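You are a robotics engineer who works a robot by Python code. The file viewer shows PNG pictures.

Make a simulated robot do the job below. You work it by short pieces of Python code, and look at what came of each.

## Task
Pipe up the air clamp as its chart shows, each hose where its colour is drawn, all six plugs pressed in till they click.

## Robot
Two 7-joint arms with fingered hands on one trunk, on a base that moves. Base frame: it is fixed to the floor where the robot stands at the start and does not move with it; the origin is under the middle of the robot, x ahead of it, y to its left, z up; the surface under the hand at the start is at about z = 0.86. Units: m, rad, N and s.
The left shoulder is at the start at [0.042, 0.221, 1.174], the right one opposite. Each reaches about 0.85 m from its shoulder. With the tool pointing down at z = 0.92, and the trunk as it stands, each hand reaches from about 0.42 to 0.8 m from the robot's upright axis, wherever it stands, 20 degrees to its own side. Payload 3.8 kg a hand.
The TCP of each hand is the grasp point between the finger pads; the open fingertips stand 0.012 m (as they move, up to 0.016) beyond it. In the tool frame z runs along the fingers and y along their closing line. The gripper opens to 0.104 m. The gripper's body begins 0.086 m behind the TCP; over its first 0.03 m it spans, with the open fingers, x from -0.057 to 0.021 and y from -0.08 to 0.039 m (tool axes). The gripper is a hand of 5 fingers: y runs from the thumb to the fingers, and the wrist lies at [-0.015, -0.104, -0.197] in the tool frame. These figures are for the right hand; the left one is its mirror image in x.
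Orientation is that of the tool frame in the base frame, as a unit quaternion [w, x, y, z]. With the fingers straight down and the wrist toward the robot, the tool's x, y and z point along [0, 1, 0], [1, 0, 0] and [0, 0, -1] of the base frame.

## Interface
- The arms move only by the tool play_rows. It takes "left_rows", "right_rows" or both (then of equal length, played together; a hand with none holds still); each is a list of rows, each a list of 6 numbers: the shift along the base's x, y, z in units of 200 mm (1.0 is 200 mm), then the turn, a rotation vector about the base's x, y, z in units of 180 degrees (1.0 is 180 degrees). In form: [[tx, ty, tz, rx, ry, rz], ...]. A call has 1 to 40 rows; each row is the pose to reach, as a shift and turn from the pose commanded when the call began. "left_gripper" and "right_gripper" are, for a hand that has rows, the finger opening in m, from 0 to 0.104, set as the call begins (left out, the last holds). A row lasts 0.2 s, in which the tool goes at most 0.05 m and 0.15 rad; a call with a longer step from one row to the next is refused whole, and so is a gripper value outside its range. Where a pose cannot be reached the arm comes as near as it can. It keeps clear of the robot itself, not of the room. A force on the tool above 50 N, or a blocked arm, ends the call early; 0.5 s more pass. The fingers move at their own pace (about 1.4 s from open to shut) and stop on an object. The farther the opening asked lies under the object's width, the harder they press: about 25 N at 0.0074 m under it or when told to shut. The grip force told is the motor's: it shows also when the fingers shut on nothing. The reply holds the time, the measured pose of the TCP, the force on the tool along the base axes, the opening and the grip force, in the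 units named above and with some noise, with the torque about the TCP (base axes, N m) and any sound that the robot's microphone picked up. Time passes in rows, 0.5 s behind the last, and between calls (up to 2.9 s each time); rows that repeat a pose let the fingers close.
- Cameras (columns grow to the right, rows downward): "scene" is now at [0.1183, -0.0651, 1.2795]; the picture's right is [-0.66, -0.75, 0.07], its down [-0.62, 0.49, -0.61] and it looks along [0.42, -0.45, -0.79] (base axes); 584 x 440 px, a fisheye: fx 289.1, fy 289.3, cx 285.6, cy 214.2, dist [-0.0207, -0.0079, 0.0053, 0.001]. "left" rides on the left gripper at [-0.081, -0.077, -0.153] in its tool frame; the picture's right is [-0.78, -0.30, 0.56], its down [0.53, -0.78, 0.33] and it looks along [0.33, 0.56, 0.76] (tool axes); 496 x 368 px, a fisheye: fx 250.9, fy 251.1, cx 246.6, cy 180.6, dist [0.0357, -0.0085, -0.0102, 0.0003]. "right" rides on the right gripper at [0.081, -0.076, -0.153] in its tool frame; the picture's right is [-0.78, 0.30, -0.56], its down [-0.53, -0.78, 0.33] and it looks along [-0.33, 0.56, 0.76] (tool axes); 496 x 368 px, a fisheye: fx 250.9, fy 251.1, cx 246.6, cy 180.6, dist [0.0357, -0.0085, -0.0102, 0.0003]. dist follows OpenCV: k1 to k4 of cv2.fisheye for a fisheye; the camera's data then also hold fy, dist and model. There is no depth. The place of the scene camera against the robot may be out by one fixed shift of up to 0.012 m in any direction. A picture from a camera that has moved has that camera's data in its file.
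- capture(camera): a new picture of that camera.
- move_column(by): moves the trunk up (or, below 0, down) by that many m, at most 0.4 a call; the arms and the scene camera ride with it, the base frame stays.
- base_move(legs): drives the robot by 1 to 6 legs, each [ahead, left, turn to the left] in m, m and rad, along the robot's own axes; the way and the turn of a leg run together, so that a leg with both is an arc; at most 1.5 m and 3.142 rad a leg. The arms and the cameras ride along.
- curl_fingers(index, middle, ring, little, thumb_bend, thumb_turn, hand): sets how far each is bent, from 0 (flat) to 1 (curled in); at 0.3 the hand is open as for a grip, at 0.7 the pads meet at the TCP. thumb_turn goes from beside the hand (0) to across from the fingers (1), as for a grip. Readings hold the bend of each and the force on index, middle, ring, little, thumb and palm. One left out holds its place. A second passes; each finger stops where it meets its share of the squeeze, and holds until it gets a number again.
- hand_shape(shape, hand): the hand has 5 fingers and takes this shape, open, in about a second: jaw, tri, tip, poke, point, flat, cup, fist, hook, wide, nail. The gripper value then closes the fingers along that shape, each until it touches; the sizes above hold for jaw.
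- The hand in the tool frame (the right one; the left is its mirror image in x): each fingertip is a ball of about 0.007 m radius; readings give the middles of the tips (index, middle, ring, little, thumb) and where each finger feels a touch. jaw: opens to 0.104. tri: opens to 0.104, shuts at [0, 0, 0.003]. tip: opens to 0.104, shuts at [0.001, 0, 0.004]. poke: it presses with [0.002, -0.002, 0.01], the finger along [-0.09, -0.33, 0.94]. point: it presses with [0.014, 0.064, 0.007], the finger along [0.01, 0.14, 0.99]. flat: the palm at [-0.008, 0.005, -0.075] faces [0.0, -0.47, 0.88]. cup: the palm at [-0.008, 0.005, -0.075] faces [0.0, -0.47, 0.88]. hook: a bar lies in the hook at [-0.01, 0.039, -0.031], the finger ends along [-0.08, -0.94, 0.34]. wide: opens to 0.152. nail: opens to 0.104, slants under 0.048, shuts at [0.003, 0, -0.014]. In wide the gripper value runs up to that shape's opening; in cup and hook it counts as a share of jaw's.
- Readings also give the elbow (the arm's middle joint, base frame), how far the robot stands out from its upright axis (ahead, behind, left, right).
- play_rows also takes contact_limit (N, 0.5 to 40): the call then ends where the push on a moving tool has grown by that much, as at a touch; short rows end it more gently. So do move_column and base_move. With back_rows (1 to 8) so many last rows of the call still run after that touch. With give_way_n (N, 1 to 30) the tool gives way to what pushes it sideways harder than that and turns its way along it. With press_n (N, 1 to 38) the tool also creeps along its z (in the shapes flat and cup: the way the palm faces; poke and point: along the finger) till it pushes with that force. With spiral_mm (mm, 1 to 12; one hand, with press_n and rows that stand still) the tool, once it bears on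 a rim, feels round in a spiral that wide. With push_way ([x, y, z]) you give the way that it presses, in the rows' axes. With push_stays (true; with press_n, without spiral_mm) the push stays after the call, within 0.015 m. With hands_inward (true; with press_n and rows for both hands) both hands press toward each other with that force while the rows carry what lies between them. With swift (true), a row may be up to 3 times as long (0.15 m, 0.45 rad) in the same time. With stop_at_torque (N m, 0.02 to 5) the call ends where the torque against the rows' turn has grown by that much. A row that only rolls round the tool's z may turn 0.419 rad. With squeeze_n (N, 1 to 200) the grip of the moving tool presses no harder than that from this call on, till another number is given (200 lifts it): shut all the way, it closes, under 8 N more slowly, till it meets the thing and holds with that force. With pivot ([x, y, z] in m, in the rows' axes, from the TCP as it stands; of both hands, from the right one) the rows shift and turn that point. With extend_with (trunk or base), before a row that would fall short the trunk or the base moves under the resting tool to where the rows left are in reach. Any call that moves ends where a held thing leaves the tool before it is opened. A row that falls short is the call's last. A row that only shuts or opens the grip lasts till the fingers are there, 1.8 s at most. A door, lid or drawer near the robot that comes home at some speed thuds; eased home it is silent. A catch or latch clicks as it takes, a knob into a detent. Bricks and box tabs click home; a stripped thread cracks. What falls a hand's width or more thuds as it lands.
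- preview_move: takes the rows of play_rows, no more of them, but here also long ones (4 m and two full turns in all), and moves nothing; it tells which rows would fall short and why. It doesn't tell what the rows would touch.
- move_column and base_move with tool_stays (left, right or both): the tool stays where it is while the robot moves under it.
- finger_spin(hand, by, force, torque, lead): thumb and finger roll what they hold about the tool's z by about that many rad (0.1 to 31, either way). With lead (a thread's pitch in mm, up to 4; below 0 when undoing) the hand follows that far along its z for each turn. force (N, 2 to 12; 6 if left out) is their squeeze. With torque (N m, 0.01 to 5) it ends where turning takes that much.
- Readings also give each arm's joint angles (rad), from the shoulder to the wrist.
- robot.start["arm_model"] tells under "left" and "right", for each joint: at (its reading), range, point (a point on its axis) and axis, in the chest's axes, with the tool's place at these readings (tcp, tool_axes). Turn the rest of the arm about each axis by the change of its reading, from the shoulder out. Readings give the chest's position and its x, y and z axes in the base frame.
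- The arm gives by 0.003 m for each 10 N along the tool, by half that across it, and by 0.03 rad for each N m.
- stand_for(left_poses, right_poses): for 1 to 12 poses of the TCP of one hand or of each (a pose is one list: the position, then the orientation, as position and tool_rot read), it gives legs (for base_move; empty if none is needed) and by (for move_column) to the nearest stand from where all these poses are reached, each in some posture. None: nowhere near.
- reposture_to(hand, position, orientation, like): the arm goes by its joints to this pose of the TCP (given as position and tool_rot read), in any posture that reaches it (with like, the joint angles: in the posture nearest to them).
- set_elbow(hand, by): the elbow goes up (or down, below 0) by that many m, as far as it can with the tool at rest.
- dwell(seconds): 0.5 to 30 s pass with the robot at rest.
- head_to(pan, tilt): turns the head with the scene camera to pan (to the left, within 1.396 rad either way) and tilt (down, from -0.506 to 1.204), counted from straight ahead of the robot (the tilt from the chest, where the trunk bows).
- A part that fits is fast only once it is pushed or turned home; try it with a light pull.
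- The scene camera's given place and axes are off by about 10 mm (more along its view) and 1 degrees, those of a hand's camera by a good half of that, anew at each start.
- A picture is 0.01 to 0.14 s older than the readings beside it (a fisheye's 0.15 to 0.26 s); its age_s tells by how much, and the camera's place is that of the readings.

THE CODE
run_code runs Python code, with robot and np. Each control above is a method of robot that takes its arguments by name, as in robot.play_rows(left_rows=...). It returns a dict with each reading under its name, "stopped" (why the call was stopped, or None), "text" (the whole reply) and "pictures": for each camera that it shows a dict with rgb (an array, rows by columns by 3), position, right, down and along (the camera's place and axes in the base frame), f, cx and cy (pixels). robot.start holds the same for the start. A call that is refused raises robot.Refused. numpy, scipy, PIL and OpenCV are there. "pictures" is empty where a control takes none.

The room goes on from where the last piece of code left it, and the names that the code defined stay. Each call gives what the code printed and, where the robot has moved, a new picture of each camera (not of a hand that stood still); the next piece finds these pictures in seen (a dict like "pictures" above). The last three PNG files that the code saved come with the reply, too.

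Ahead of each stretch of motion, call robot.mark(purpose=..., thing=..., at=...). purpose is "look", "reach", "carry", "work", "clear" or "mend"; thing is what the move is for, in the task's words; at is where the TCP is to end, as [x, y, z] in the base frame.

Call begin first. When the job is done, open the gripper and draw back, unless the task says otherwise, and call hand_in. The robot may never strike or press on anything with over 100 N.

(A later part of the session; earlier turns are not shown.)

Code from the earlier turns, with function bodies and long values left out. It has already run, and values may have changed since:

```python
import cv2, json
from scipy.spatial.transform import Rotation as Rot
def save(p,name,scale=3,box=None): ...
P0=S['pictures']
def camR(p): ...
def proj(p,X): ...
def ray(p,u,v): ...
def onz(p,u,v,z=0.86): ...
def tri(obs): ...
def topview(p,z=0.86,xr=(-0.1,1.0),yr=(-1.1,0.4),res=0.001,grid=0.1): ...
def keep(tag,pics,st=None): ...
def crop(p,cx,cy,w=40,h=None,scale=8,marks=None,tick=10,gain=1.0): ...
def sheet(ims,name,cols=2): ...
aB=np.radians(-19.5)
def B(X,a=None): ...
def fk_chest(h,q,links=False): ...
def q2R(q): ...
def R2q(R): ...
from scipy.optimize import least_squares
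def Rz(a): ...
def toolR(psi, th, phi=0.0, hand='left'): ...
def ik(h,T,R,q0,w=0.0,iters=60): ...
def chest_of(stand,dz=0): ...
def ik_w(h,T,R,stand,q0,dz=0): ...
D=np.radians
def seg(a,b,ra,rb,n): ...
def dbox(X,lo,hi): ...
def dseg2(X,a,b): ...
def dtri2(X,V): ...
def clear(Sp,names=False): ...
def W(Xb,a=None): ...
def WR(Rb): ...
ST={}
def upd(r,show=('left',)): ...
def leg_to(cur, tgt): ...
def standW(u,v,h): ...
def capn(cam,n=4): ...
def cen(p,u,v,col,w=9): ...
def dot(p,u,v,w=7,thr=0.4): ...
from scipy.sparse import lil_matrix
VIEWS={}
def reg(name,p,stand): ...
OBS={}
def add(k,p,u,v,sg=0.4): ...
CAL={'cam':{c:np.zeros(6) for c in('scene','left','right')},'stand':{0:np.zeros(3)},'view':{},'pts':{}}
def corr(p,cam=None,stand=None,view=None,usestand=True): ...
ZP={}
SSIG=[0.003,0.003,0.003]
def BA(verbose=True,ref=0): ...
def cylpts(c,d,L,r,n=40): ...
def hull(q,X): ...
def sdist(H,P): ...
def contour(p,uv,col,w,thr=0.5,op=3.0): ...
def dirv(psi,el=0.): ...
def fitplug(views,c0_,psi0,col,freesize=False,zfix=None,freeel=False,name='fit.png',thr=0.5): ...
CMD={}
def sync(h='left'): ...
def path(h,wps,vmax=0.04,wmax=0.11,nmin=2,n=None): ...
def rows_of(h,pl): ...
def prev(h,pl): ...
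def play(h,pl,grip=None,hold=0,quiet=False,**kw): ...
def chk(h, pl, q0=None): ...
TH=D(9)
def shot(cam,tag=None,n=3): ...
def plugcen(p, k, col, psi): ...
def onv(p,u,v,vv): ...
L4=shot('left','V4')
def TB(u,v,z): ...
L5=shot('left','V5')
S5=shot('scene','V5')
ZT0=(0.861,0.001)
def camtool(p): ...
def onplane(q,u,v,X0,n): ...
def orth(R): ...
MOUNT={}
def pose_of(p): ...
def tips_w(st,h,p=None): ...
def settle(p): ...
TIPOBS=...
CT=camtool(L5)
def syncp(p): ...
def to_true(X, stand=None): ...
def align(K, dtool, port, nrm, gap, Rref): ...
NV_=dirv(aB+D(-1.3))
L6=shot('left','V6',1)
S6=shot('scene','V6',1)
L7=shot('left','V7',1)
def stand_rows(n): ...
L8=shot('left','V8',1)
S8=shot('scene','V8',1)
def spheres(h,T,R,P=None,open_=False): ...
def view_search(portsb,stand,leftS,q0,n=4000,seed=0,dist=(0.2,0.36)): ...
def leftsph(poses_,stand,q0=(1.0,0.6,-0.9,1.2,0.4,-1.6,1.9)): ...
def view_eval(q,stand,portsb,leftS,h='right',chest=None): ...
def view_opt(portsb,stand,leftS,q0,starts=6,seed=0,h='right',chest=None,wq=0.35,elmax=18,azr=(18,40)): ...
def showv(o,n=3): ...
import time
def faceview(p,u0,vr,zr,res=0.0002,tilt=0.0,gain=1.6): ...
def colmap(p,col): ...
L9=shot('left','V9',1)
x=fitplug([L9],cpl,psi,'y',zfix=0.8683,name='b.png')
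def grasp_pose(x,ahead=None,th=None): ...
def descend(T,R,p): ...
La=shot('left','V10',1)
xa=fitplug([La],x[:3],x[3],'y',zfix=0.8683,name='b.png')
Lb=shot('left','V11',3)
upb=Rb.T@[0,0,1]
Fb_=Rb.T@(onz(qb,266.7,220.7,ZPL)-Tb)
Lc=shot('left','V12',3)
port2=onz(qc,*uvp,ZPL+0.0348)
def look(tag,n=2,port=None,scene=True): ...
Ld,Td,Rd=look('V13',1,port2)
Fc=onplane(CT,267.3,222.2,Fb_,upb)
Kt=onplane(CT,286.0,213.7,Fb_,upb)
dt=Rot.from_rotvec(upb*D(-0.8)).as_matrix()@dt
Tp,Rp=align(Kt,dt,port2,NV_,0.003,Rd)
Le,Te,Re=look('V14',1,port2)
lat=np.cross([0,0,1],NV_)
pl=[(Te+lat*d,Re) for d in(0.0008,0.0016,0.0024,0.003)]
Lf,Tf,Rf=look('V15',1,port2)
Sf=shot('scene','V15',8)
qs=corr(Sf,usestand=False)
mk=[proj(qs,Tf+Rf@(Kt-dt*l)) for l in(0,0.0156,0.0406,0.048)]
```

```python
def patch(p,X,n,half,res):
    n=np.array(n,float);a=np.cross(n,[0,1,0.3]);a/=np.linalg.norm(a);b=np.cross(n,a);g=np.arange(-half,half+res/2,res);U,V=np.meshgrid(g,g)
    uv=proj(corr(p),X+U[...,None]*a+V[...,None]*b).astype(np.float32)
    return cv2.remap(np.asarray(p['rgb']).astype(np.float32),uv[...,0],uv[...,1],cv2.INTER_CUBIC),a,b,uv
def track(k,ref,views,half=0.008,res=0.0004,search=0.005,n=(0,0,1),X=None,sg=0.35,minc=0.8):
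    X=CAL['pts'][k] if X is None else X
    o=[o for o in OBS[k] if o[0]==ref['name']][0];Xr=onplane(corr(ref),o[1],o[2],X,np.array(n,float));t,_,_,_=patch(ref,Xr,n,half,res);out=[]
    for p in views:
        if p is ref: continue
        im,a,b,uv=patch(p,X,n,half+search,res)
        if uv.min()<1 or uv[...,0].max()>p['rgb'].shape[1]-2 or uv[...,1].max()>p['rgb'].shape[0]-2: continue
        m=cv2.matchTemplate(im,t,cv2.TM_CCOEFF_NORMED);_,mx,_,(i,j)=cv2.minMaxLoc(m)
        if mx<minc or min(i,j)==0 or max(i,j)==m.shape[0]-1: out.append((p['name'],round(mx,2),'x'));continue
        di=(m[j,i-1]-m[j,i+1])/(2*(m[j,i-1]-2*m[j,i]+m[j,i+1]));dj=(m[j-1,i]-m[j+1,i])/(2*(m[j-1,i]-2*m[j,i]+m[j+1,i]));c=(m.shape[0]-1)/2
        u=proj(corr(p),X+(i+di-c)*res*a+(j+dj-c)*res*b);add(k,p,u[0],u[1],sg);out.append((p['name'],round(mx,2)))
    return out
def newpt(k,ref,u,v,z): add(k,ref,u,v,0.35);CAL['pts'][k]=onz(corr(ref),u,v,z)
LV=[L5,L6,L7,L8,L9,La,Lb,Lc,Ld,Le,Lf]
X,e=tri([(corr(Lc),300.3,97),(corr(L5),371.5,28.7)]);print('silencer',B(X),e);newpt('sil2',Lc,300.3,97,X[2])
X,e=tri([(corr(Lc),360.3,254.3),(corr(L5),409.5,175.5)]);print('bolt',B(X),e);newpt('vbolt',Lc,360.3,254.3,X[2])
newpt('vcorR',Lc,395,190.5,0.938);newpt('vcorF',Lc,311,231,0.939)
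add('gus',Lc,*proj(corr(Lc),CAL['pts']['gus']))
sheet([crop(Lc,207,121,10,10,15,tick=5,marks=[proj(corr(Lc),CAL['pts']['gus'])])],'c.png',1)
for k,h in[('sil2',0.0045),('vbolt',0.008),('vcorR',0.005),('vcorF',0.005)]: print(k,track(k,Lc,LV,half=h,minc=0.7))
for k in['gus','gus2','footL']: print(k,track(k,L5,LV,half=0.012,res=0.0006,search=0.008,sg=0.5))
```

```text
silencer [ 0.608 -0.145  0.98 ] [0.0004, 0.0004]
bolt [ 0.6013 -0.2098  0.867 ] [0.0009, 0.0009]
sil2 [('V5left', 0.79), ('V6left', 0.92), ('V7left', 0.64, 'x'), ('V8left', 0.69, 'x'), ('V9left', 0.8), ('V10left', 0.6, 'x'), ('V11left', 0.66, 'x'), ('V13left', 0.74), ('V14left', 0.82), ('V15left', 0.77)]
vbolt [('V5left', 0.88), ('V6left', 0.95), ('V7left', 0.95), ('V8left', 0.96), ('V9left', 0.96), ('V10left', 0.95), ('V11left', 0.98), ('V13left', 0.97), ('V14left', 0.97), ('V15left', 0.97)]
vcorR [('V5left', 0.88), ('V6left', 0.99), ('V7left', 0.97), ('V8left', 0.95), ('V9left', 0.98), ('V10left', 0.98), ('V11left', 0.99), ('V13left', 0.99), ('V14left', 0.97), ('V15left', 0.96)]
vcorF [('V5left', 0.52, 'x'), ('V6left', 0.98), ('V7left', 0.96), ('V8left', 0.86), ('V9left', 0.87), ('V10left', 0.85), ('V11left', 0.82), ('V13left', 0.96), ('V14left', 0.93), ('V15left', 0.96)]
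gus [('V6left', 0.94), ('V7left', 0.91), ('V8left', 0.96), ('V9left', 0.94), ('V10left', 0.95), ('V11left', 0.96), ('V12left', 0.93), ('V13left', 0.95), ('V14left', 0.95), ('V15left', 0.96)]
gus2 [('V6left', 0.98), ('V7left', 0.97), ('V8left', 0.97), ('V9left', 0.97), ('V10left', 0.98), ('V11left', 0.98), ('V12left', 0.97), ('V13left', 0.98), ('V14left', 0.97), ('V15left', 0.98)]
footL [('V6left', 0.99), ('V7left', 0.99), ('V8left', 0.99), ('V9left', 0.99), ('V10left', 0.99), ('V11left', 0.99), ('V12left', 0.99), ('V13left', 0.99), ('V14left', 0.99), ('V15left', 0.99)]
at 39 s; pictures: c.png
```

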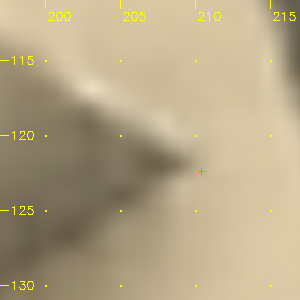

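```python
import inspect
VSIG=[0.0008]*3+[0.002]*3
def BA(verbose=True,ref=0):
    cams=['scene','left','right'];stands=sorted({v['stand'] for v in VIEWS.values()}-{ref})
    pn=[k for k,L in OBS.items() if len(L)>=2];vn=[n for n in VIEWS if any(o[0]==n for k in pn for o in OBS[k])]
    CAL['stand'][ref]=np.zeros(3)
    for k in pn:
        if k not in CAL['pts']: CAL['pts'][k]=tri([(corr(VIEWS[n]),u,v) for n,u,v,_ in OBS[k]])[0]
    x0=np.r_[np.concatenate([CAL['cam'][c] for c in cams]),np.concatenate([CAL['stand'].get(s_,np.zeros(3)) for s_ in stands]),np.concatenate([CAL['view'].get(n,np.zeros(6)) for n in vn]),np.concatenate([CAL['pts'][k] for k in pn]),CAL.get('zt',0.86)]
    i1=18;i2=i1+3*len(stands);i3=i2+6*len(vn)
    byv={n:np.array([(pn.index(k),o[1],o[2],o[3]) for k in pn for o in OBS[k] if o[0]==n]).reshape(-1,4) for n in vn}
    def un(x):
        sd={s_:x[i1+3*i:i1+3*i+3] for i,s_ in enumerate(stands)};sd[ref]=np.zeros(3)
        return {c:x[6*i:6*i+6] for i,c in enumerate(cams)},sd,{n:x[i2+6*i:i2+6*i+6] for i,n in enumerate(vn)},x[i3:-1].reshape(-1,3),x[-1]
    def f(x,rep=False,pat=None):
        cm,sd,vw,X,zt=un(x);res=[]
        def push(r,cols):
            r=np.atleast_1d(np.asarray(r,float));res.append(r)
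            if pat is not None: pat.extend([cols(j) if callable(cols) else cols for j in range(len(r))])
        rg=lambda a,n:list(range(a,a+n))
        for iv,n in enumerate(vn):
            p=VIEWS[n];a=byv[n];q=corr(p,cm[p['cam']],sd[p['stand']],vw[n]);e=proj(q,X[a[:,0].astype(int)])-a[:,1:3]
            if rep:
                bad=[(pn[int(i)],np.round(ee,1).tolist()) for i,ee,sg in zip(a[:,0],e,a[:,3]) if np.hypot(*ee)>2.5*sg]
                if bad or verbose>1: print(n,'rms %.2f'%np.sqrt((e**2).mean()),bad,np.round(vw[n]*1000,1))
            base=rg(6*cams.index(p['cam']),6)+(rg(i1+3*stands.index(p['stand']),3) if p['stand']!=ref else [])+rg(i2+6*iv,6) if pat is not None else None
            push((e/a[:,3:4]).ravel(),lambda j:base+rg(i3+3*int(a[j//2,0]),3))
            push(vw[n]/VSIG,lambda j:[i2+6*iv+j])
        for n,h,i,u,v,sg in TIPOBS:
            p=VIEWS[n];q=corr(p,cm[p['cam']],None,np.zeros(6),False);push((proj(q,tips_w(p['st'],h)[i])-[u,v])/sg,rg(6*cams.index(p['cam']),6))
        for i,c in enumerate(cams): push(cm[c]/(np.array([0.008,0.008,0.012]+[0.015]*3)*(1 if c=='scene' else 0.6)),lambda j:[6*i+j])
        for i,s_ in enumerate(stands): push(sd[s_]/SSIG,lambda j:[i1+3*i+j])
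        for k,(h,sg) in ZP.items():
            if k in pn: push((X[pn.index(k)][2]-zt-h)/sg,[i3+3*pn.index(k)+2,len(x)-1])
        for a_,b_ in SAMEZ:
            if a_ in pn and b_ in pn: push((X[pn.index(a_)][2]-X[pn.index(b_)][2])/0.0002,[i3+3*pn.index(a_)+2,i3+3*pn.index(b_)+2])
        push((zt-ZT0[0])/ZT0[1],[len(x)-1])
        return np.concatenate(res)
    pat=[];f(x0,pat=pat);Sp=lil_matrix((len(pat),len(x0)),dtype=int)
    for i,c in enumerate(pat): Sp[i,c]=1
    from scipy.optimize._numdiff import approx_derivative,group_columns
    Sp=Sp.tocsr();grp=group_columns(Sp)
    jac=lambda x:approx_derivative(f,x,method='2-point',abs_step=1e-7,sparsity=(Sp,grp)).toarray()
    o=least_squares(f,x0,jac=jac,x_scale=0.003,loss='soft_l1',f_scale=2.0,max_nfev=20)
    cm,sd,vw,X,zt=un(o.x);CAL['cam']=cm;CAL['stand'].update(sd);CAL['view']=vw;CAL['zt']=zt
    for k,x in zip(pn,X): CAL['pts'][k]=x
    cov=np.linalg.pinv(o.jac.T@o.jac);sdv=np.sqrt(np.diag(cov));CAL['sd']={k:sdv[i3+3*i:i3+3*i+3] for i,k in enumerate(pn)}
    if verbose:
        f(o.x,True);print('cost',round(o.cost,1),'zt',round(zt,4),'+-',round(sdv[-1],4),'left cam',cm['left'],sd)
SAMEZ=[('P','A'),('A','B'),('REL','CL')]
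# the dropped plug, lying on the bench
for p,x_ in[(L9,x),(La,xa)]: add('y1b',p,*proj(corr(p),x_[:3]),0.4)
add('y1b',S8,81.9,246.3,0.5);CAL['pts']['y1b']=xa[:3].copy();ZP['y1b']=(0.0075,0.0004)
for p in(S5,S6,S8): add('vbolt',p,*proj(corr(p),CAL['pts']['vbolt']),3.0)
add('B',S6,81.2,230.5,0.4);add('B',S5,80.8,230.4,0.4)
t0=time.time();BA(2);print(time.time()-t0)
for k in['P','A','B','REL','CL','OUT','y1b','vbolt','sil2']: print(k,'bench',B(CAL['pts'][k]),CAL['sd'][k])
def inplane_off(p,uv,port,nrm):
    # where the ray through a pixel meets the port's height, against the port (bench axes, mm)
    return np.round(1000*B(onz(corr(p),uv[0],uv[1],port[2])-port),1)
for p,uv in[(L6,(283.5,216.2)),(L7,(282.5,217)),(Lc,(284.7,210.8)),(Ld,(286,213.7)),(Le,(285,213.9)),(Lf,(285,212))]:
    print(p['name'],inplane_off(p,uv,CAL['pts']['B'],NV_),'cam z',round(corr(p)['position'][2],4))
print('cam z at grasp',corr(Lb)['position'][2],corr(L4)['position'][2])
```

```text
A0scene rms 0.37 [('chBR', [1.5, -0.1])] [-0.3  0.9  0.6  0.9  0.3  0.8]
A0right rms 0.23 [] [ 0.2 -0.1  0.2  0.7  0.3 -0. ]
A0left rms 0.21 [] [-0.2  0.3 -0.3 -0.7  0.   1.4]
H1 rms 0.23 [] [ 0.3 -1.2 -0.4  0.1 -1.7 -2.3]
A1scene rms 0.21 [] [ 0.5 -0.5  0.   1.7 -0.7 -1.9]
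A1right rms 0.21 [] [-0.2 -0.1  0.2 -1.  -0.1 -0.4]
A1left rms 0.19 [] [-0.8  0.2 -0.2 -0.1  3.4  0.7]
V2left rms 0.51 [] [-0.2  0.2 -0.6  1.4  1.9 -1.2]
V2scene rms 0.45 [] [ 0.1 -0.1 -0.1 -0.7 -0.1 -1.1]
V3left rms 0.15 [] [ 1.2 -0.1  0.4  0.2 -1.7 -0.7]
V5left rms 0.17 [] [ 0.  -1.9 -0.8 -0.4  0.8 -0.9]
V5scene rms 0.45 [] [-0.  -0.1 -0.1 -0.6  0.6 -0.4]
V6left rms 0.16 [] [-0.1  2.   0.5  0.6  1.  -1.7]
V6scene rms 0.31 [] [-0.   0.  -0.   0.   0.2  0.2]
V7left rms 0.30 [] [ 0.8 -0.2  0.6  1.   0.5 -0.2]
V8left rms 0.16 [] [ 0.8  0.9 -0.3  0.9  0.2  0.9]
V8scene rms 0.56 [] [-0.2  0.1 -0.2  0.   1.4  0.9]
V9left rms 0.13 [] [-0.9  0.3 -1.2 -0.2  0.4 -0.3]
V10left rms 0.21 [] [-0.5 -0.3  0.9  0.1 -0.9 -0.7]
V11left rms 0.17 [] [-0.6 -0.3  0.  -0.  -1.1  0.4]
V12left rms 0.15 [] [-0.6 -0.1 -1.9 -0.9 -0.5  0.2]
V13left rms 0.18 [] [ 0.1 -0.3  0.7 -0.1  0.3  5.6]
V14left rms 0.14 [] [ 1.2  0.   1.   0.9 -0.6 -0.7]
V15left rms 0.15 [] [-0.2  0.3  0.3 -0.5  0.1  0.1]
cost 91.3 zt 0.8612 +- 0.0008 left cam [-0.0014 -0.0043  0.0002 -0.0111 -0.0004 -0.0052] {1: array([ 0.0002, -0.    , -0.0012]), 0: array([0., 0., 0.])}
5.3088483810424805
P bench [ 0.5792 -0.0674  0.9031] [0.0012 0.0009 0.0012]
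A bench [ 0.5781 -0.117   0.9031] [0.0012 0.0009 0.0012]
B bench [ 0.5764 -0.1668  0.9031] [0.0012 0.001  0.0012]
REL bench [ 0.569  -0.4141  0.904 ] [0.0016 0.0015 0.0014]
CL bench [ 0.5656 -0.5563  0.904 ] [0.0019 0.0016 0.0014]
OUT bench [0.5858 0.1532 0.9029] [0.0017 0.0015 0.0023]
y1b bench [ 0.5431 -0.1632  0.8688] [0.0013 0.0012 0.0009]
vbolt bench [ 0.6002 -0.2092  0.8688] [0.0013 0.0013 0.0016]
sil2 bench [ 0.6056 -0.1478  0.9819] [0.0013 0.0014 0.001 ]
V6left [-12.4   5.7   0. ] cam z 1.076
V7left [-0.2  2.9  0. ] cam z 1.075
V12left [-12.5   4.8   0. ] cam z 1.0702
V13left [-5.7 -0.6  0. ] cam z 1.0731
V14left [-0.4  1.1  0. ] cam z 1.0745
V15left [-0.  6.  0.] cam z 1.0752
cam z at grasp 1.0385775572508054 1.0380722900907675
at 39 s; pictures: none, as the robot has not moved
```

```python
def pose_ba(p):
    q=corr(p);ct=CTM;R=camR(q)@camR(ct).T;return q['position']-R@ct['position'],R
def make_ct(h='left'):
    mp,mR=MOUNT[h];e=CAL['cam'][h];R=mR@Rot.from_rotvec(e[3:]).as_matrix();q=dict(P0[h]);q.update(position=mp+mR@e[:3],right=R[:,0],down=R[:,1],along=R[:,2],cam=h);return q
CTM=make_ct();CT=CTM
pv=None
for p in[L5,L6,L7,L8,L9,La,Lb,Lc,Ld,Le,Lf]:
    T,R=pose_ba(p);T0,R0=pose_of(p);print(p['name'],'BA',np.round(1000*B(T),1),'raw',np.round(1000*B(T0),1),'rot',np.round(np.degrees(B(Rot.from_matrix(R@toolR(aB,TH).T).as_rotvec())),2),'' if pv is None else np.round(1000*B(T-pv),1));pv=T
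```

```text
V5left BA [ 456.6 -202.1  920.5] raw [ 455.3 -199.7  921.3] rot [-0.08 -0.04 -0.34] 
V6left BA [ 534.3 -159.6  910.7] raw [ 534.3 -160.9  910.1] rot [-0.04  0.24 -0.31] [77.7 42.5 -9.8]
V7left BA [ 547.2 -161.9  909.7] raw [ 545.7 -161.4  909.1] rot [ 0.12  0.1  -0.33] [13.  -2.3 -0.9]
V8left BA [ 552.6 -161.8  909.5] raw [ 551.5 -162.2  909.7] rot [ 0.11 -0.02 -0.37] [ 5.4  0.2 -0.3]
V9left BA [ 540.8 -164.4  896. ] raw [ 540.9 -163.6  897.2] rot [ 0.19 -0.    3.13] [-11.9  -2.6 -13.5]
V10left BA [ 537.4 -160.8  873. ] raw [ 536.8 -159.7  872.1] rot [-0.03  0.07  0.49] [ -3.4   3.6 -23. ]
V11left BA [ 539.3 -162.2  873. ] raw [ 538.8 -161.1  873. ] rot [-0.06  0.05  0.5 ] [ 2.  -1.4  0. ]
V12left BA [ 530.7 -162.   904.7] raw [ 530.4 -160.8  906.7] rot [-0.08  0.12  0.48] [-8.6  0.3 31.7]
V13left BA [ 538.  -165.4  907.5] raw [ 537.4 -164.   906.8] rot [-0.16  0.19 -0.54] [ 7.3 -3.4  2.8]
V14left BA [ 544.2 -166.   909. ] raw [ 542.2 -165.9  908. ] rot [-0.11  0.17  2.02] [ 6.2 -0.6  1.5]
V15left BA [ 544.2 -162.7  909.7] raw [ 543.7 -162.1  909.4] rot [-0.19  0.26  1.97] [-0.   3.3  0.7]
at 39 s; pictures: none, as the robot has not moved
```

```python
def refine(p,keys,ref=None,quiet=True):
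    # track known marks into a new view and solve that view's own pose correction
    for k in keys:
        rf,h,rs,se=TR[k];track(k,rf,[p],half=h,res=rs,search=se,sg=0.35,minc=0.72)
    ob=[(CAL['pts'][k],o[1],o[2],o[3]) for k in keys for o in OBS[k] if o[0]==p['name']]
    X=np.array([o[0] for o in ob]);uv=np.array([o[1:3] for o in ob]);sg=np.array([o[3] for o in ob])
    f=lambda v:np.r_[((proj(corr(p,view=v),X)-uv)/sg[:,None]).ravel(),v/VSIG]
    o=least_squares(f,np.zeros(6),x_scale=0.001,loss='soft_l1');CAL['view'][p['name']]=o.x
    print('refined',p['name'],len(ob),'marks, cost %.1f'%o.cost,np.round(o.x*1000,1))
TR={'sil2':(Lc,0.0045,0.0004,0.005),'vbolt':(Lc,0.008,0.0004,0.005),'vcorR':(Lc,0.005,0.0004,0.005),'vcorF':(Lc,0.005,0.0004,0.005)}
for k in['gus','gus2','footL']: TR[k]=(L5,0.012,0.0006,0.008)
VK=list(TR)
CMD['left']=pose_ba(Lf);T,R=CMD['left']
robot.mark(purpose='mend',thing='yellow hose plug at valve port B',at=list(T+W([-0.007,-0.0052,-0.001])))
r=play('left',[(T+W([-0.004,0,0]),R),(T+W([-0.007,-0.003,-0.0005]),R),(T+W([-0.007,-0.0052,-0.001]),R)],hold=1,squeeze_n=15);print(r['left_fingertips'])
Lg,_,_=look('V16',3);refine(Lg,VK);Tg_,Rg_=pose_ba(Lg);print(B(Tg_))
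sheet([crop(Lg,262,222,40,25,15,gain=1.5,tick=5,marks=[proj(corr(Lg),CAL['pts']['B'])])],'a.png',1)
```

```text
t=40.1 stopped=None
left pos [ 0.4502 -0.3378  0.909 ] bench [ 0.5371 -0.1681  0.909 ] F [0.3, 0.4, 0.6] Fb [0.1 0.5 0.6] T [0.0, -0.02, 0.05] open 0.0084 grip 15.3 ff [7.9, 5.7, 0.1, 0.1, 14.7, 0.0]
   q [0.92, 0.829, -0.728, 0.885, 0.386, -1.45, 1.789] elbow_b [ 0.171 -0.28   1.141]
{'left_touch': [[-0.0091, 0.0063, 0.0047], [0.0088, 0.0065, 0.0026], None, None, [-0.0004, -0.0077, 0.003]], "left joints allow a turn about the tool's z of": [1.396, -0.349]}
   n=4 err_b [-0.     -0.0002  0.0003] rot [ 0.001 -0.002 -0.   ]
[[-0.0102, 0.0111, 0.004], [0.0089, 0.0109, 0.0034], [0.025, -0.0041, -0.0651], [0.0371, -0.0057, -0.0703], [0.0005, -0.013, 0.0026]]
refined V16left 7 marks, cost 3.6 [ 2.4  1.1  0.  -0.8 -0.5  0.1]
[ 0.5384 -0.1672  0.9091]
at 40 s; pictures: scene, left, a.png
```

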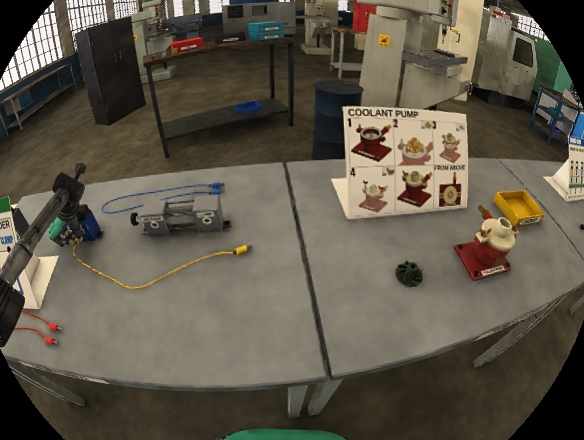

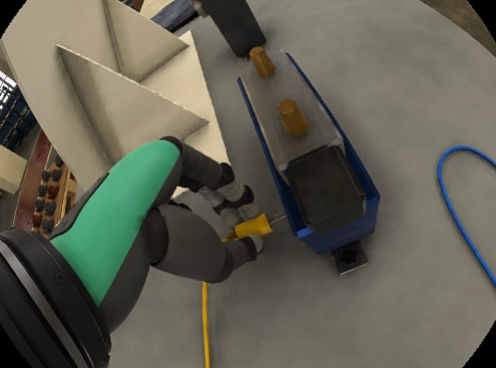

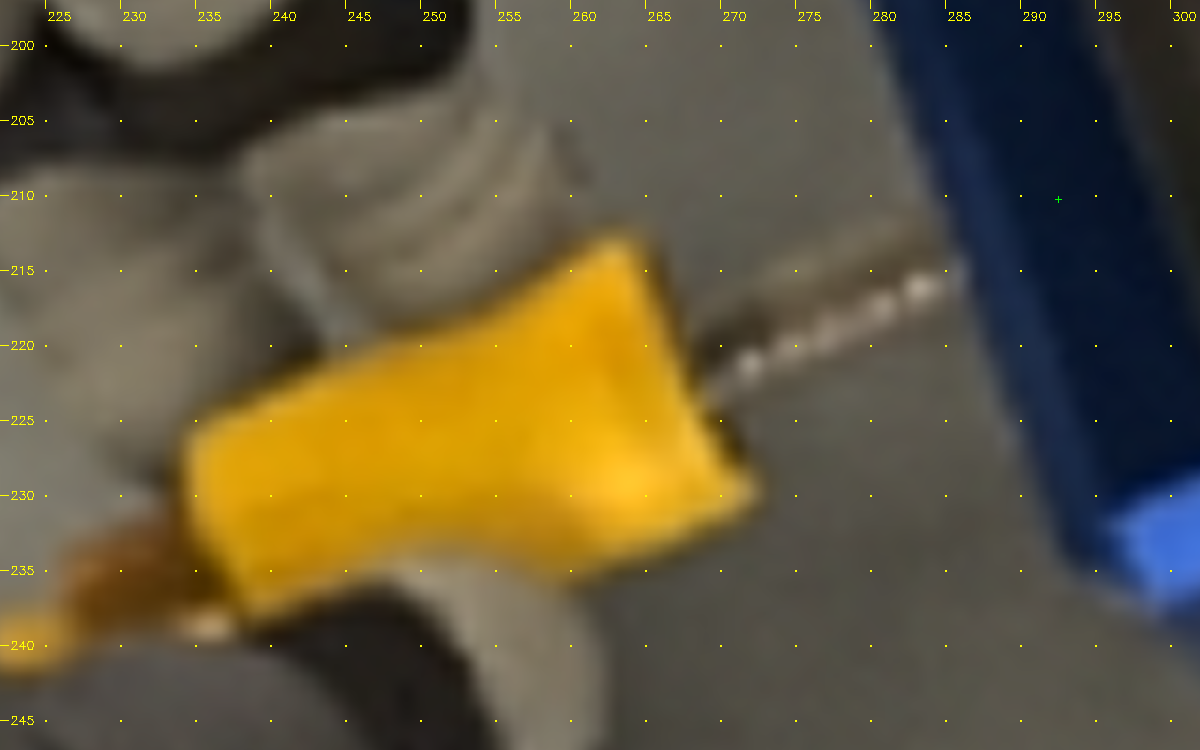

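```python
print(inplane_off(Lg,(286.3,212.8),CAL['pts']['B'],NV_))
robot.mark(purpose='work',thing='yellow hose plug into valve port B',at=list(CMD['left'][0]+NV_*0.021))
T,R=CMD['left'];LINE=(T.copy(),R.copy())
def push(dist,lim,step=0.002,**kw):
    T,R=CMD['left'];n=int(np.ceil(dist/step));pl=[(T+NV_*dist*(i+1)/n,R) for i in range(n)]
    r=play('left',pl,contact_limit=lim,**kw)
    d=(np.array(r['left_position'])-T)@NV_;print('   went %.1f mm of %.1f'%(d*1000,dist*1000),[l for l in r['text'].split('\n') if 'sound' in l or 'click' in l or 'heard' in l])
    if r['stopped']: CMD['left']=(T+NV_*d,R)
    return r
r=push(0.018,3)
Lh,_,_=look('V17',3);refine(Lh,VK);print(B(pose_ba(Lh)[0]))
sheet([crop(Lh,262,222,40,25,15,gain=1.5,tick=5,marks=[proj(corr(Lh),CAL['pts']['B'])])],'a.png',1)
```

```text
[-5.1  0.3  0. ]
t=41.8 stopped=stopped in row 6 (left hand): the force on the tool changed by as much as was asked; the commanded pose now lies on the row's line, as far along as the tool got
left pos [ 0.4567 -0.3403  0.91  ] bench [ 0.5441 -0.1683  0.91  ] F [-3.1, 0.2, -0.1] Fb [-3.  -0.8 -0.1] T [-0.01, 0.01, 0.03] open 0.0085 grip 12.9 ff [6.7, 5.6, 0.1, 0.0, 12.7, 0.1]
   q [0.951, 0.801, -0.731, 0.822, 0.372, -1.429, 1.77] elbow_b [ 0.173 -0.287  1.146]
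{'left_touch': [[-0.0077, 0.0055, 0.0049], [0.0079, 0.0074, 0.0032], None, None, [0.0001, -0.0085, 0.0042]], "left joints allow a turn about the tool's z of": [1.396, -0.175], 'stopped in row 6 (left hand)': "the force on the tool changed by as much as was asked; the commanded pose now lies on the row's line, as far along as the tool got"}
   n=9 err_b [-0.0111 -0.      0.0013] rot [ 0.001 -0.002 -0.   ]
   went 6.9 mm of 18.0 []
refined V17left 7 marks, cost 2.3 [ 1.4  0.4 -0.9 -0.4 -0.1 -1. ]
[ 0.5442 -0.1677  0.9088]
at 42 s; pictures: scene, left, a.png
```

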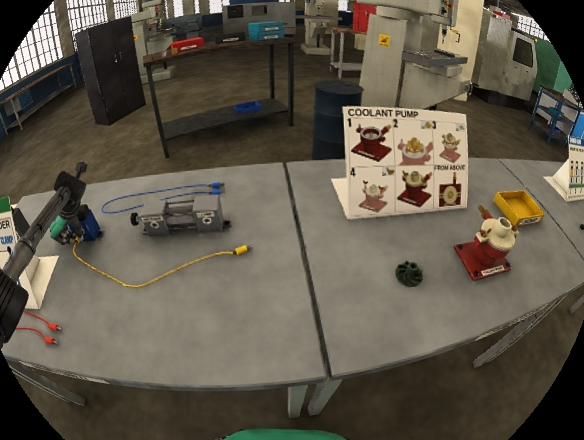

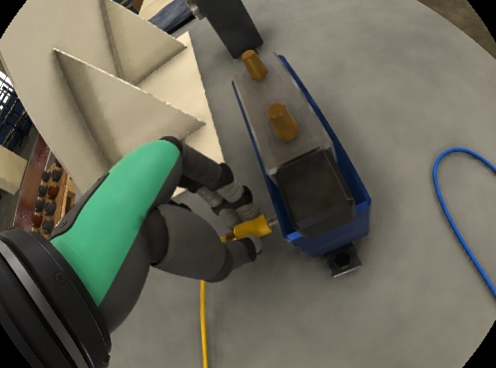

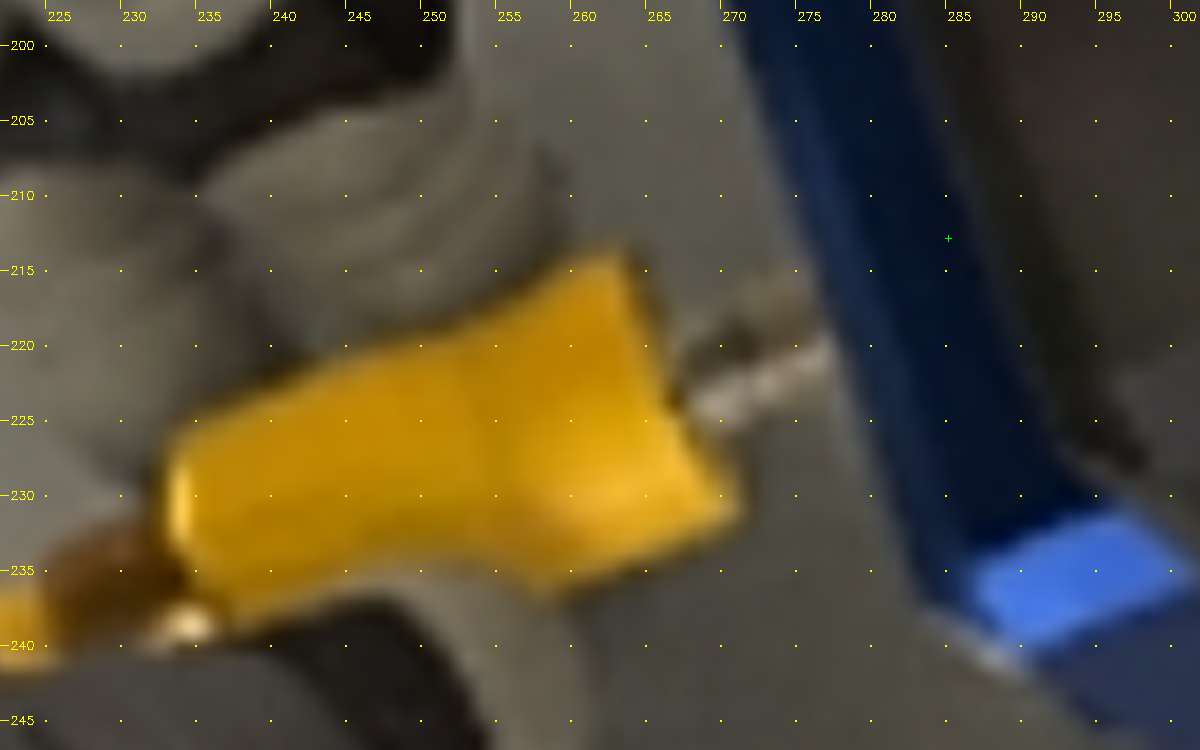

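```python
def slide(dvs,press=2.5,hold=2,**kw):
    T,R=CMD['left'];lat=np.cross([0,0,1],NV_);pl=[(T+lat*a+np.array([0,0,b]),R) for a,b in dvs]
    r=play('left',pl,hold=hold,press_n=press,push_way=[float(x) for x in NV_],**kw)
    d=(np.array(r['left_position'])-T)@NV_;print('   sank %.1f mm'%(d*1000));CMD['left']=(pl[-1][0]+NV_*d,R);return r
r=slide([(0.0007*min(1,t*4)-0.0015*t,0.0036*t) for t in np.linspace(1/8,1,8)])
Li,_,_=look('V18',3);refine(Li,VK);print(B(pose_ba(Li)[0]))
sheet([crop(Li,262,222,40,25,15,gain=1.5,tick=5,marks=[proj(corr(Li),CAL['pts']['B'])])],'a.png',1)
```

```text
t=44.0 stopped=None
left pos [ 0.4579 -0.3415  0.9133] bench [ 0.5456 -0.1691  0.9133] F [0.7, 0.7, 0.7] Fb [0.4 0.9 0.7] T [-0.01, -0.01, 0.0] open 0.0082 grip 14.9 ff [7.8, 6.5, 0.0, 0.1, 14.1, 0.0]
   q [0.96, 0.796, -0.731, 0.82, 0.368, -1.436, 1.766] elbow_b [ 0.178 -0.286  1.144]
{'left_mean force': [-0.55, 0.54, -0.25], 'left_touch': [[-0.0083, 0.007, 0.0049], [0.0088, 0.0073, 0.0031], None, None, [0.0001, -0.0076, 0.0037]], 'right_mean force': [0.14, 0.03, 0.31], "left joints allow a turn about the tool's z of": [1.396, -0.175]}
   n=10 err_b [ 0.0015 -0.0002  0.001 ] rot [ 0.001 -0.002 -0.   ]
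   sank 1.5 mm
refined V18left 7 marks, cost 2.2 [-0.1  2.   0.4  0.1  0.7 -0.1]
[ 0.5452 -0.1694  0.9124]
at 44 s; pictures: scene, left, a.png
```

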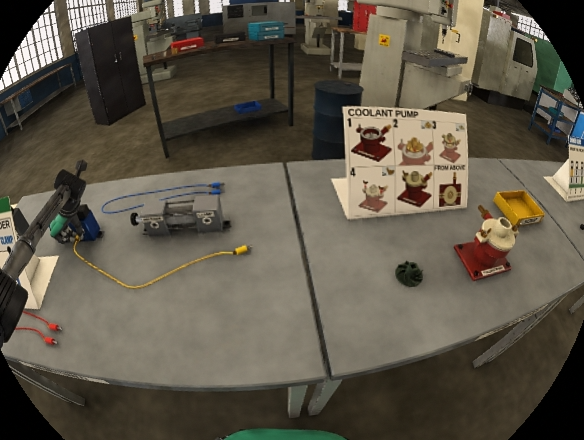

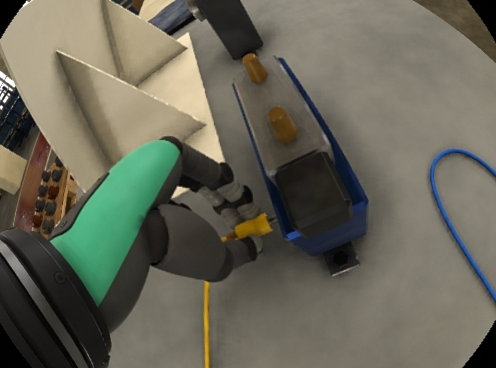

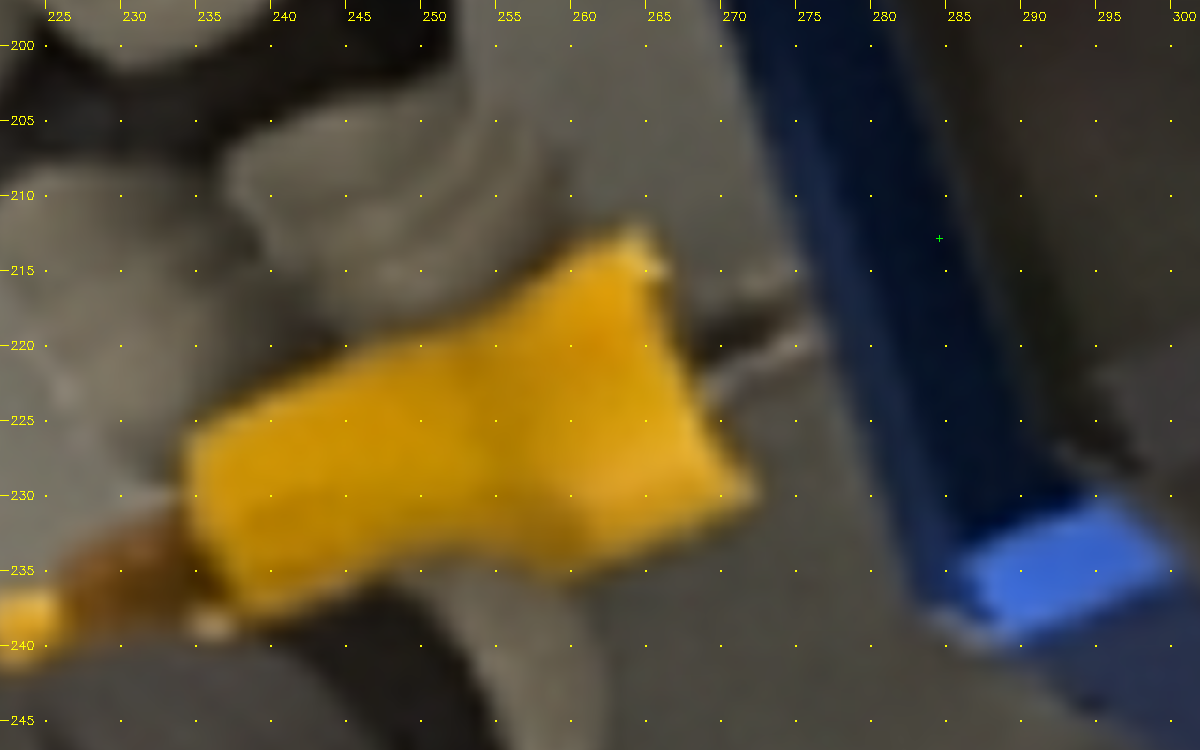

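```python
T,R=CMD['left'];lat=np.cross([0,0,1],NV_)
tipw=T+R@np.array([-0.0316,-0.001,0.0148])
pl=[]
for t in np.linspace(0.2,1,5):
    Q=Rot.from_rotvec(-lat*D(5.5)*t).as_matrix();pl.append((tipw+NV_*0.004*t+Q@(T-tipw),Q@R))
pl+=[(pl[-1][0]+NV_*d,pl[-1][1]) for d in np.arange(0.002,0.0141,0.002)]
r=play('left',pl,contact_limit=6);print(r['text'].split('\n')[-3:])
d=(np.array(r['left_position'])-pl[4][0])@NV_;print(d)
Lj,_,_=look('V19',3);refine(Lj,VK);print(B(pose_ba(Lj)[0]))
sheet([crop(Lj,262,222,40,25,15,gain=1.5,tick=5,marks=[proj(corr(Lj),CAL['pts']['B'])])],'a.png',1)
```

```text
t=46.6 stopped=stopped in row 10 (left hand): the force on the tool changed by as much as was asked; the commanded pose now lies on the row's line, as far along as the tool got
left pos [ 0.4653 -0.3434  0.9102] bench [ 0.5532 -0.1684  0.9102] F [-1.3, 1.4, 0.3] Fb [-1.7  0.9  0.3] T [0.0, -0.03, -0.08] open 0.0087 grip 15.0 ff [7.5, 8.2, 0.0, 0.0, 14.3, 0.0]
   q [0.899, 0.827, -0.705, 0.892, 0.358, -1.374, 1.85] elbow_b [ 0.166 -0.279  1.139]
{'left_touch': [[-0.0077, 0.0065, 0.0047], [0.0082, 0.0075, 0.003], None, None, [0.0002, -0.0082, 0.0036]], "left joints allow a turn about the tool's z of": [1.396, -0.349], 'stopped in row 10 (left hand)': "the force on the tool changed by as much as was asked; the commanded pose now lies on the row's line, as far along as the tool got"}
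   n=12 err_b [-0.0096  0.0009  0.0012] rot [ 0.003 -0.002  0.   ]
['chest axes: [[0.8644, -0.501, -0.0421], [0.5015, 0.8652, -0.0001], [0.0365, -0.021, 0.9991]]', 'head pan, tilt: [0.052, 0.702]', "stopped in row 10 (left hand): the force on the tool changed by as much as was asked; the commanded pose now lies on the row's line, as far along as the tool got"]
0.004380031956270677
refined V19left 7 marks, cost 1.3 [ 0.2  0.1 -0.2  0.4 -0.5  0.9]
[ 0.554  -0.1683  0.9091]
at 47 s; pictures: scene, left, a.png
```

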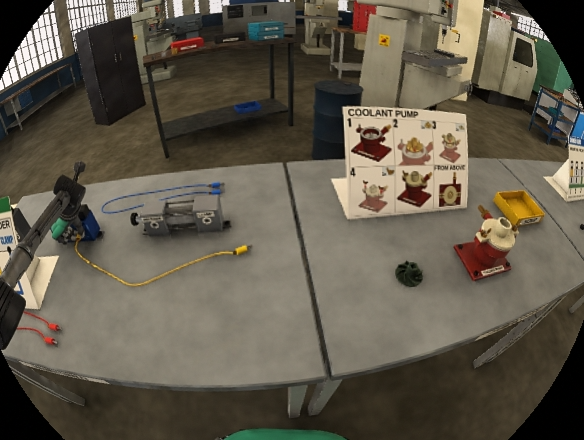

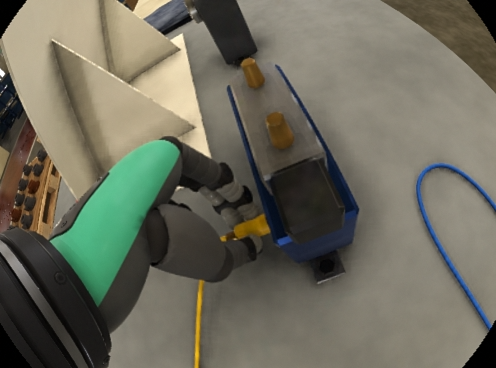

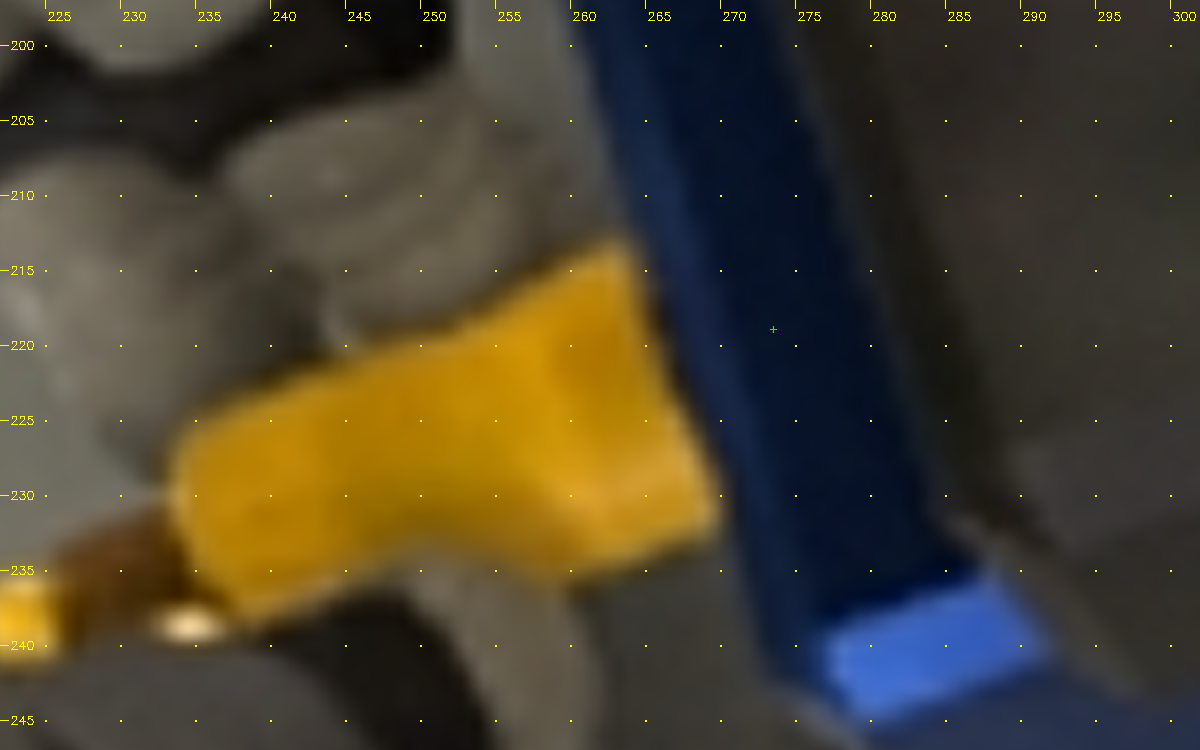

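```python
CMD['left']=(pl[4][0]+NV_*0.0047,pl[4][1])
r=push(0.012,16);print(r['text'].split('\n')[-4:])
Lk,_,_=look('V20',3);refine(Lk,VK);print(B(pose_ba(Lk)[0]));Sk=shot('scene','V20',4)
sheet([crop(Lk,262,222,40,25,15,gain=1.5,tick=5,marks=[proj(corr(Lk),CAL['pts']['B'])])],'a.png',1)
sheet([crop(Sk,76,234,16,16,25,gain=1.7,tick=5)],'b.png',1)
```

```text
t=48.3 stopped=None
left pos [ 0.4718 -0.3455  0.9103] bench [ 0.5601 -0.1682  0.9103] F [-10.5, 5.1, -0.6] Fb [-11.6   1.3  -0.6] T [0.01, 0.0, -0.04] open 0.0095 grip 14.7 ff [7.5, 8.7, 0.0, 0.0, 15.2, 0.0]
   q [0.953, 0.777, -0.716, 0.789, 0.335, -1.347, 1.822] elbow_b [ 0.177 -0.291  1.139]
{'left_touch': [[-0.0069, 0.0058, 0.0052], [0.0084, 0.0067, 0.0026], None, None, [0.0007, -0.0085, 0.0032]], "left joints allow a turn about the tool's z of": [1.396, -0.175], 'heard': 'snap'}
   n=6 err_b [-0.0055  0.0012  0.0013] rot [0.003 0.002 0.006]
   went 6.5 mm of 12.0 ['heard: snap']
['chest position: [-0.3352, -0.576, 1.2611]', 'chest axes: [[0.8648, -0.5006, -0.0402], [0.501, 0.8654, 0.0004], [0.0346, -0.0205, 0.9992]]', 'head pan, tilt: [0.052, 0.702]', 'heard: snap']
refined V20left 7 marks, cost 2.2 [ 0.1  1.3 -1.   0.5  0.6  0.7]
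[ 0.5608 -0.1676  0.9093]
at 48 s; pictures: scene, left, a.png, b.png
```

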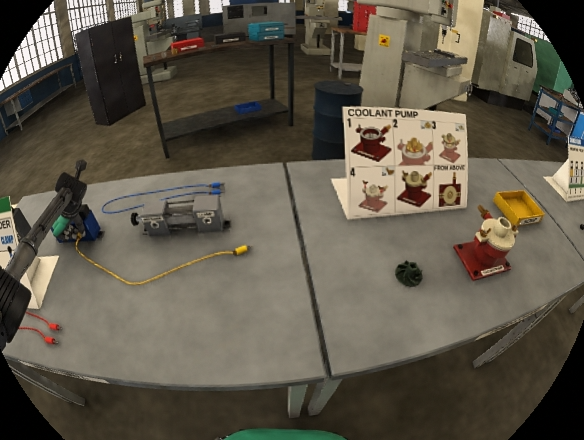

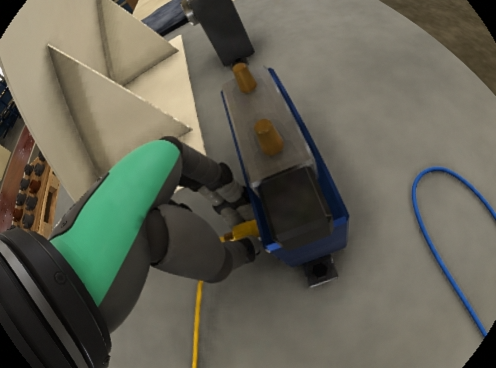

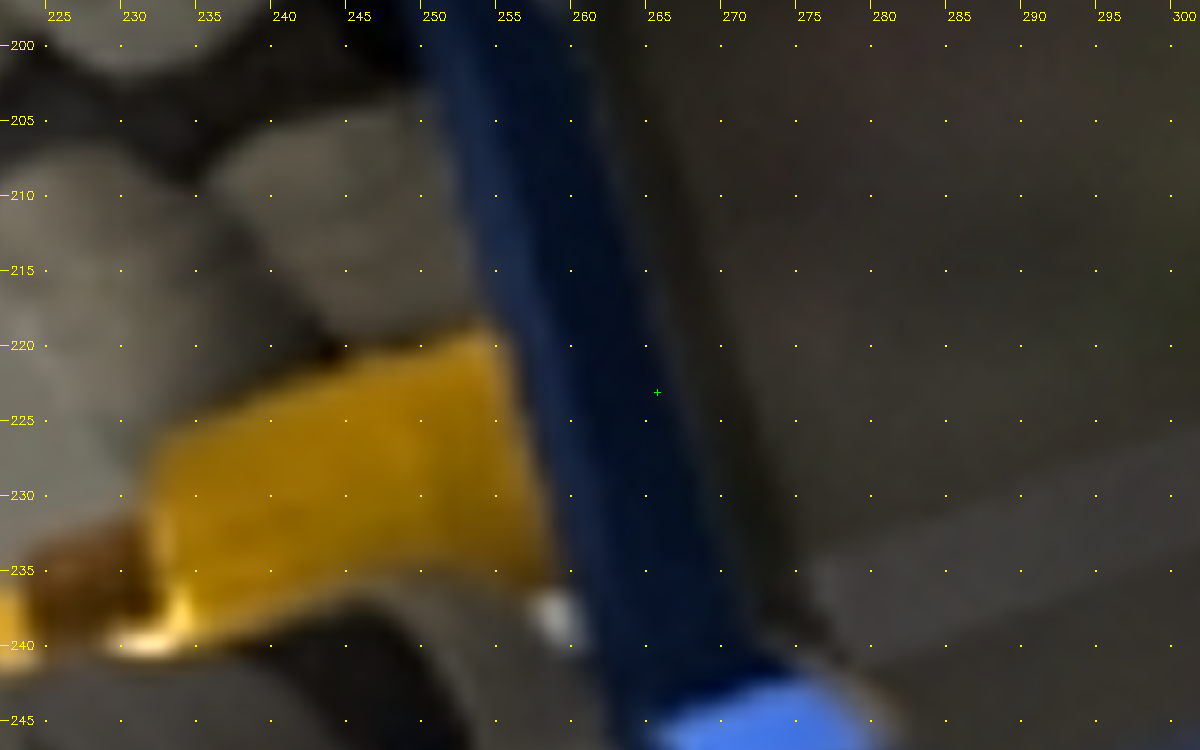

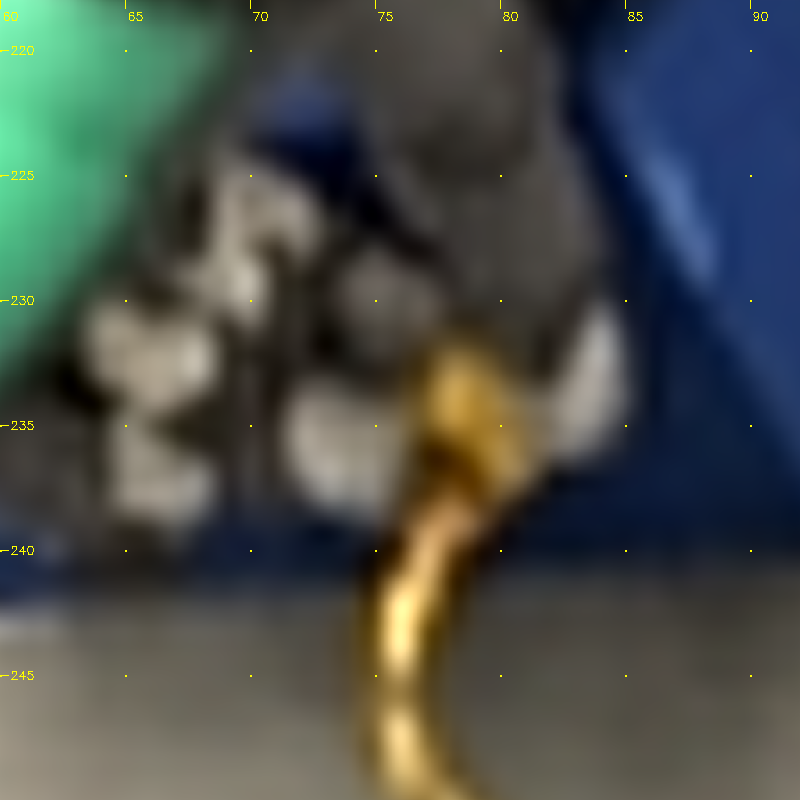

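```python
T,R=CMD['left']
r=play('left',[(T-NV_*d,R) for d in(0.003,0.006,0.0085)],hold=2)
Ll,_,_=look('V21',2);refine(Ll,VK);print(B(pose_ba(Ll)[0]))
sheet([crop(Ll,262,222,40,25,15,gain=1.5,tick=5,marks=[proj(corr(Ll),CAL['pts']['B'])])],'a.png',1)
```

```text
t=49.4 stopped=None
left pos [ 0.4691 -0.3457  0.9096] bench [ 0.5576 -0.1693  0.9096] F [2.0, 2.9, 0.7] Fb [0.9 3.4 0.7] T [0.03, -0.08, -0.08] open 0.0095 grip 15.0 ff [8.5, 8.4, 0.0, 0.0, 12.7, 0.1]
   q [0.913, 0.81, -0.703, 0.864, 0.344, -1.365, 1.843] elbow_b [ 0.171 -0.283  1.138]
{'left_mean force': [1.51, 3.64, -0.16], 'left_touch': [[-0.008, 0.0071, 0.0053], [0.0077, 0.0083, 0.0036], None, None, [-0.0006, -0.0067, 0.0031]], 'right_mean force': [0.1, 0.04, 0.04], "left joints allow a turn about the tool's z of": [1.396, -0.349]}
   n=5 err_b [ 0.0005 -0.0001  0.0006] rot [ 0.003 -0.004  0.   ]
refined V21left 7 marks, cost 3.1 [ 0.5  1.3  0.4 -2.  -0.4  1.8]
[ 0.5589 -0.1687  0.9088]
at 49 s; pictures: scene, a.png
```

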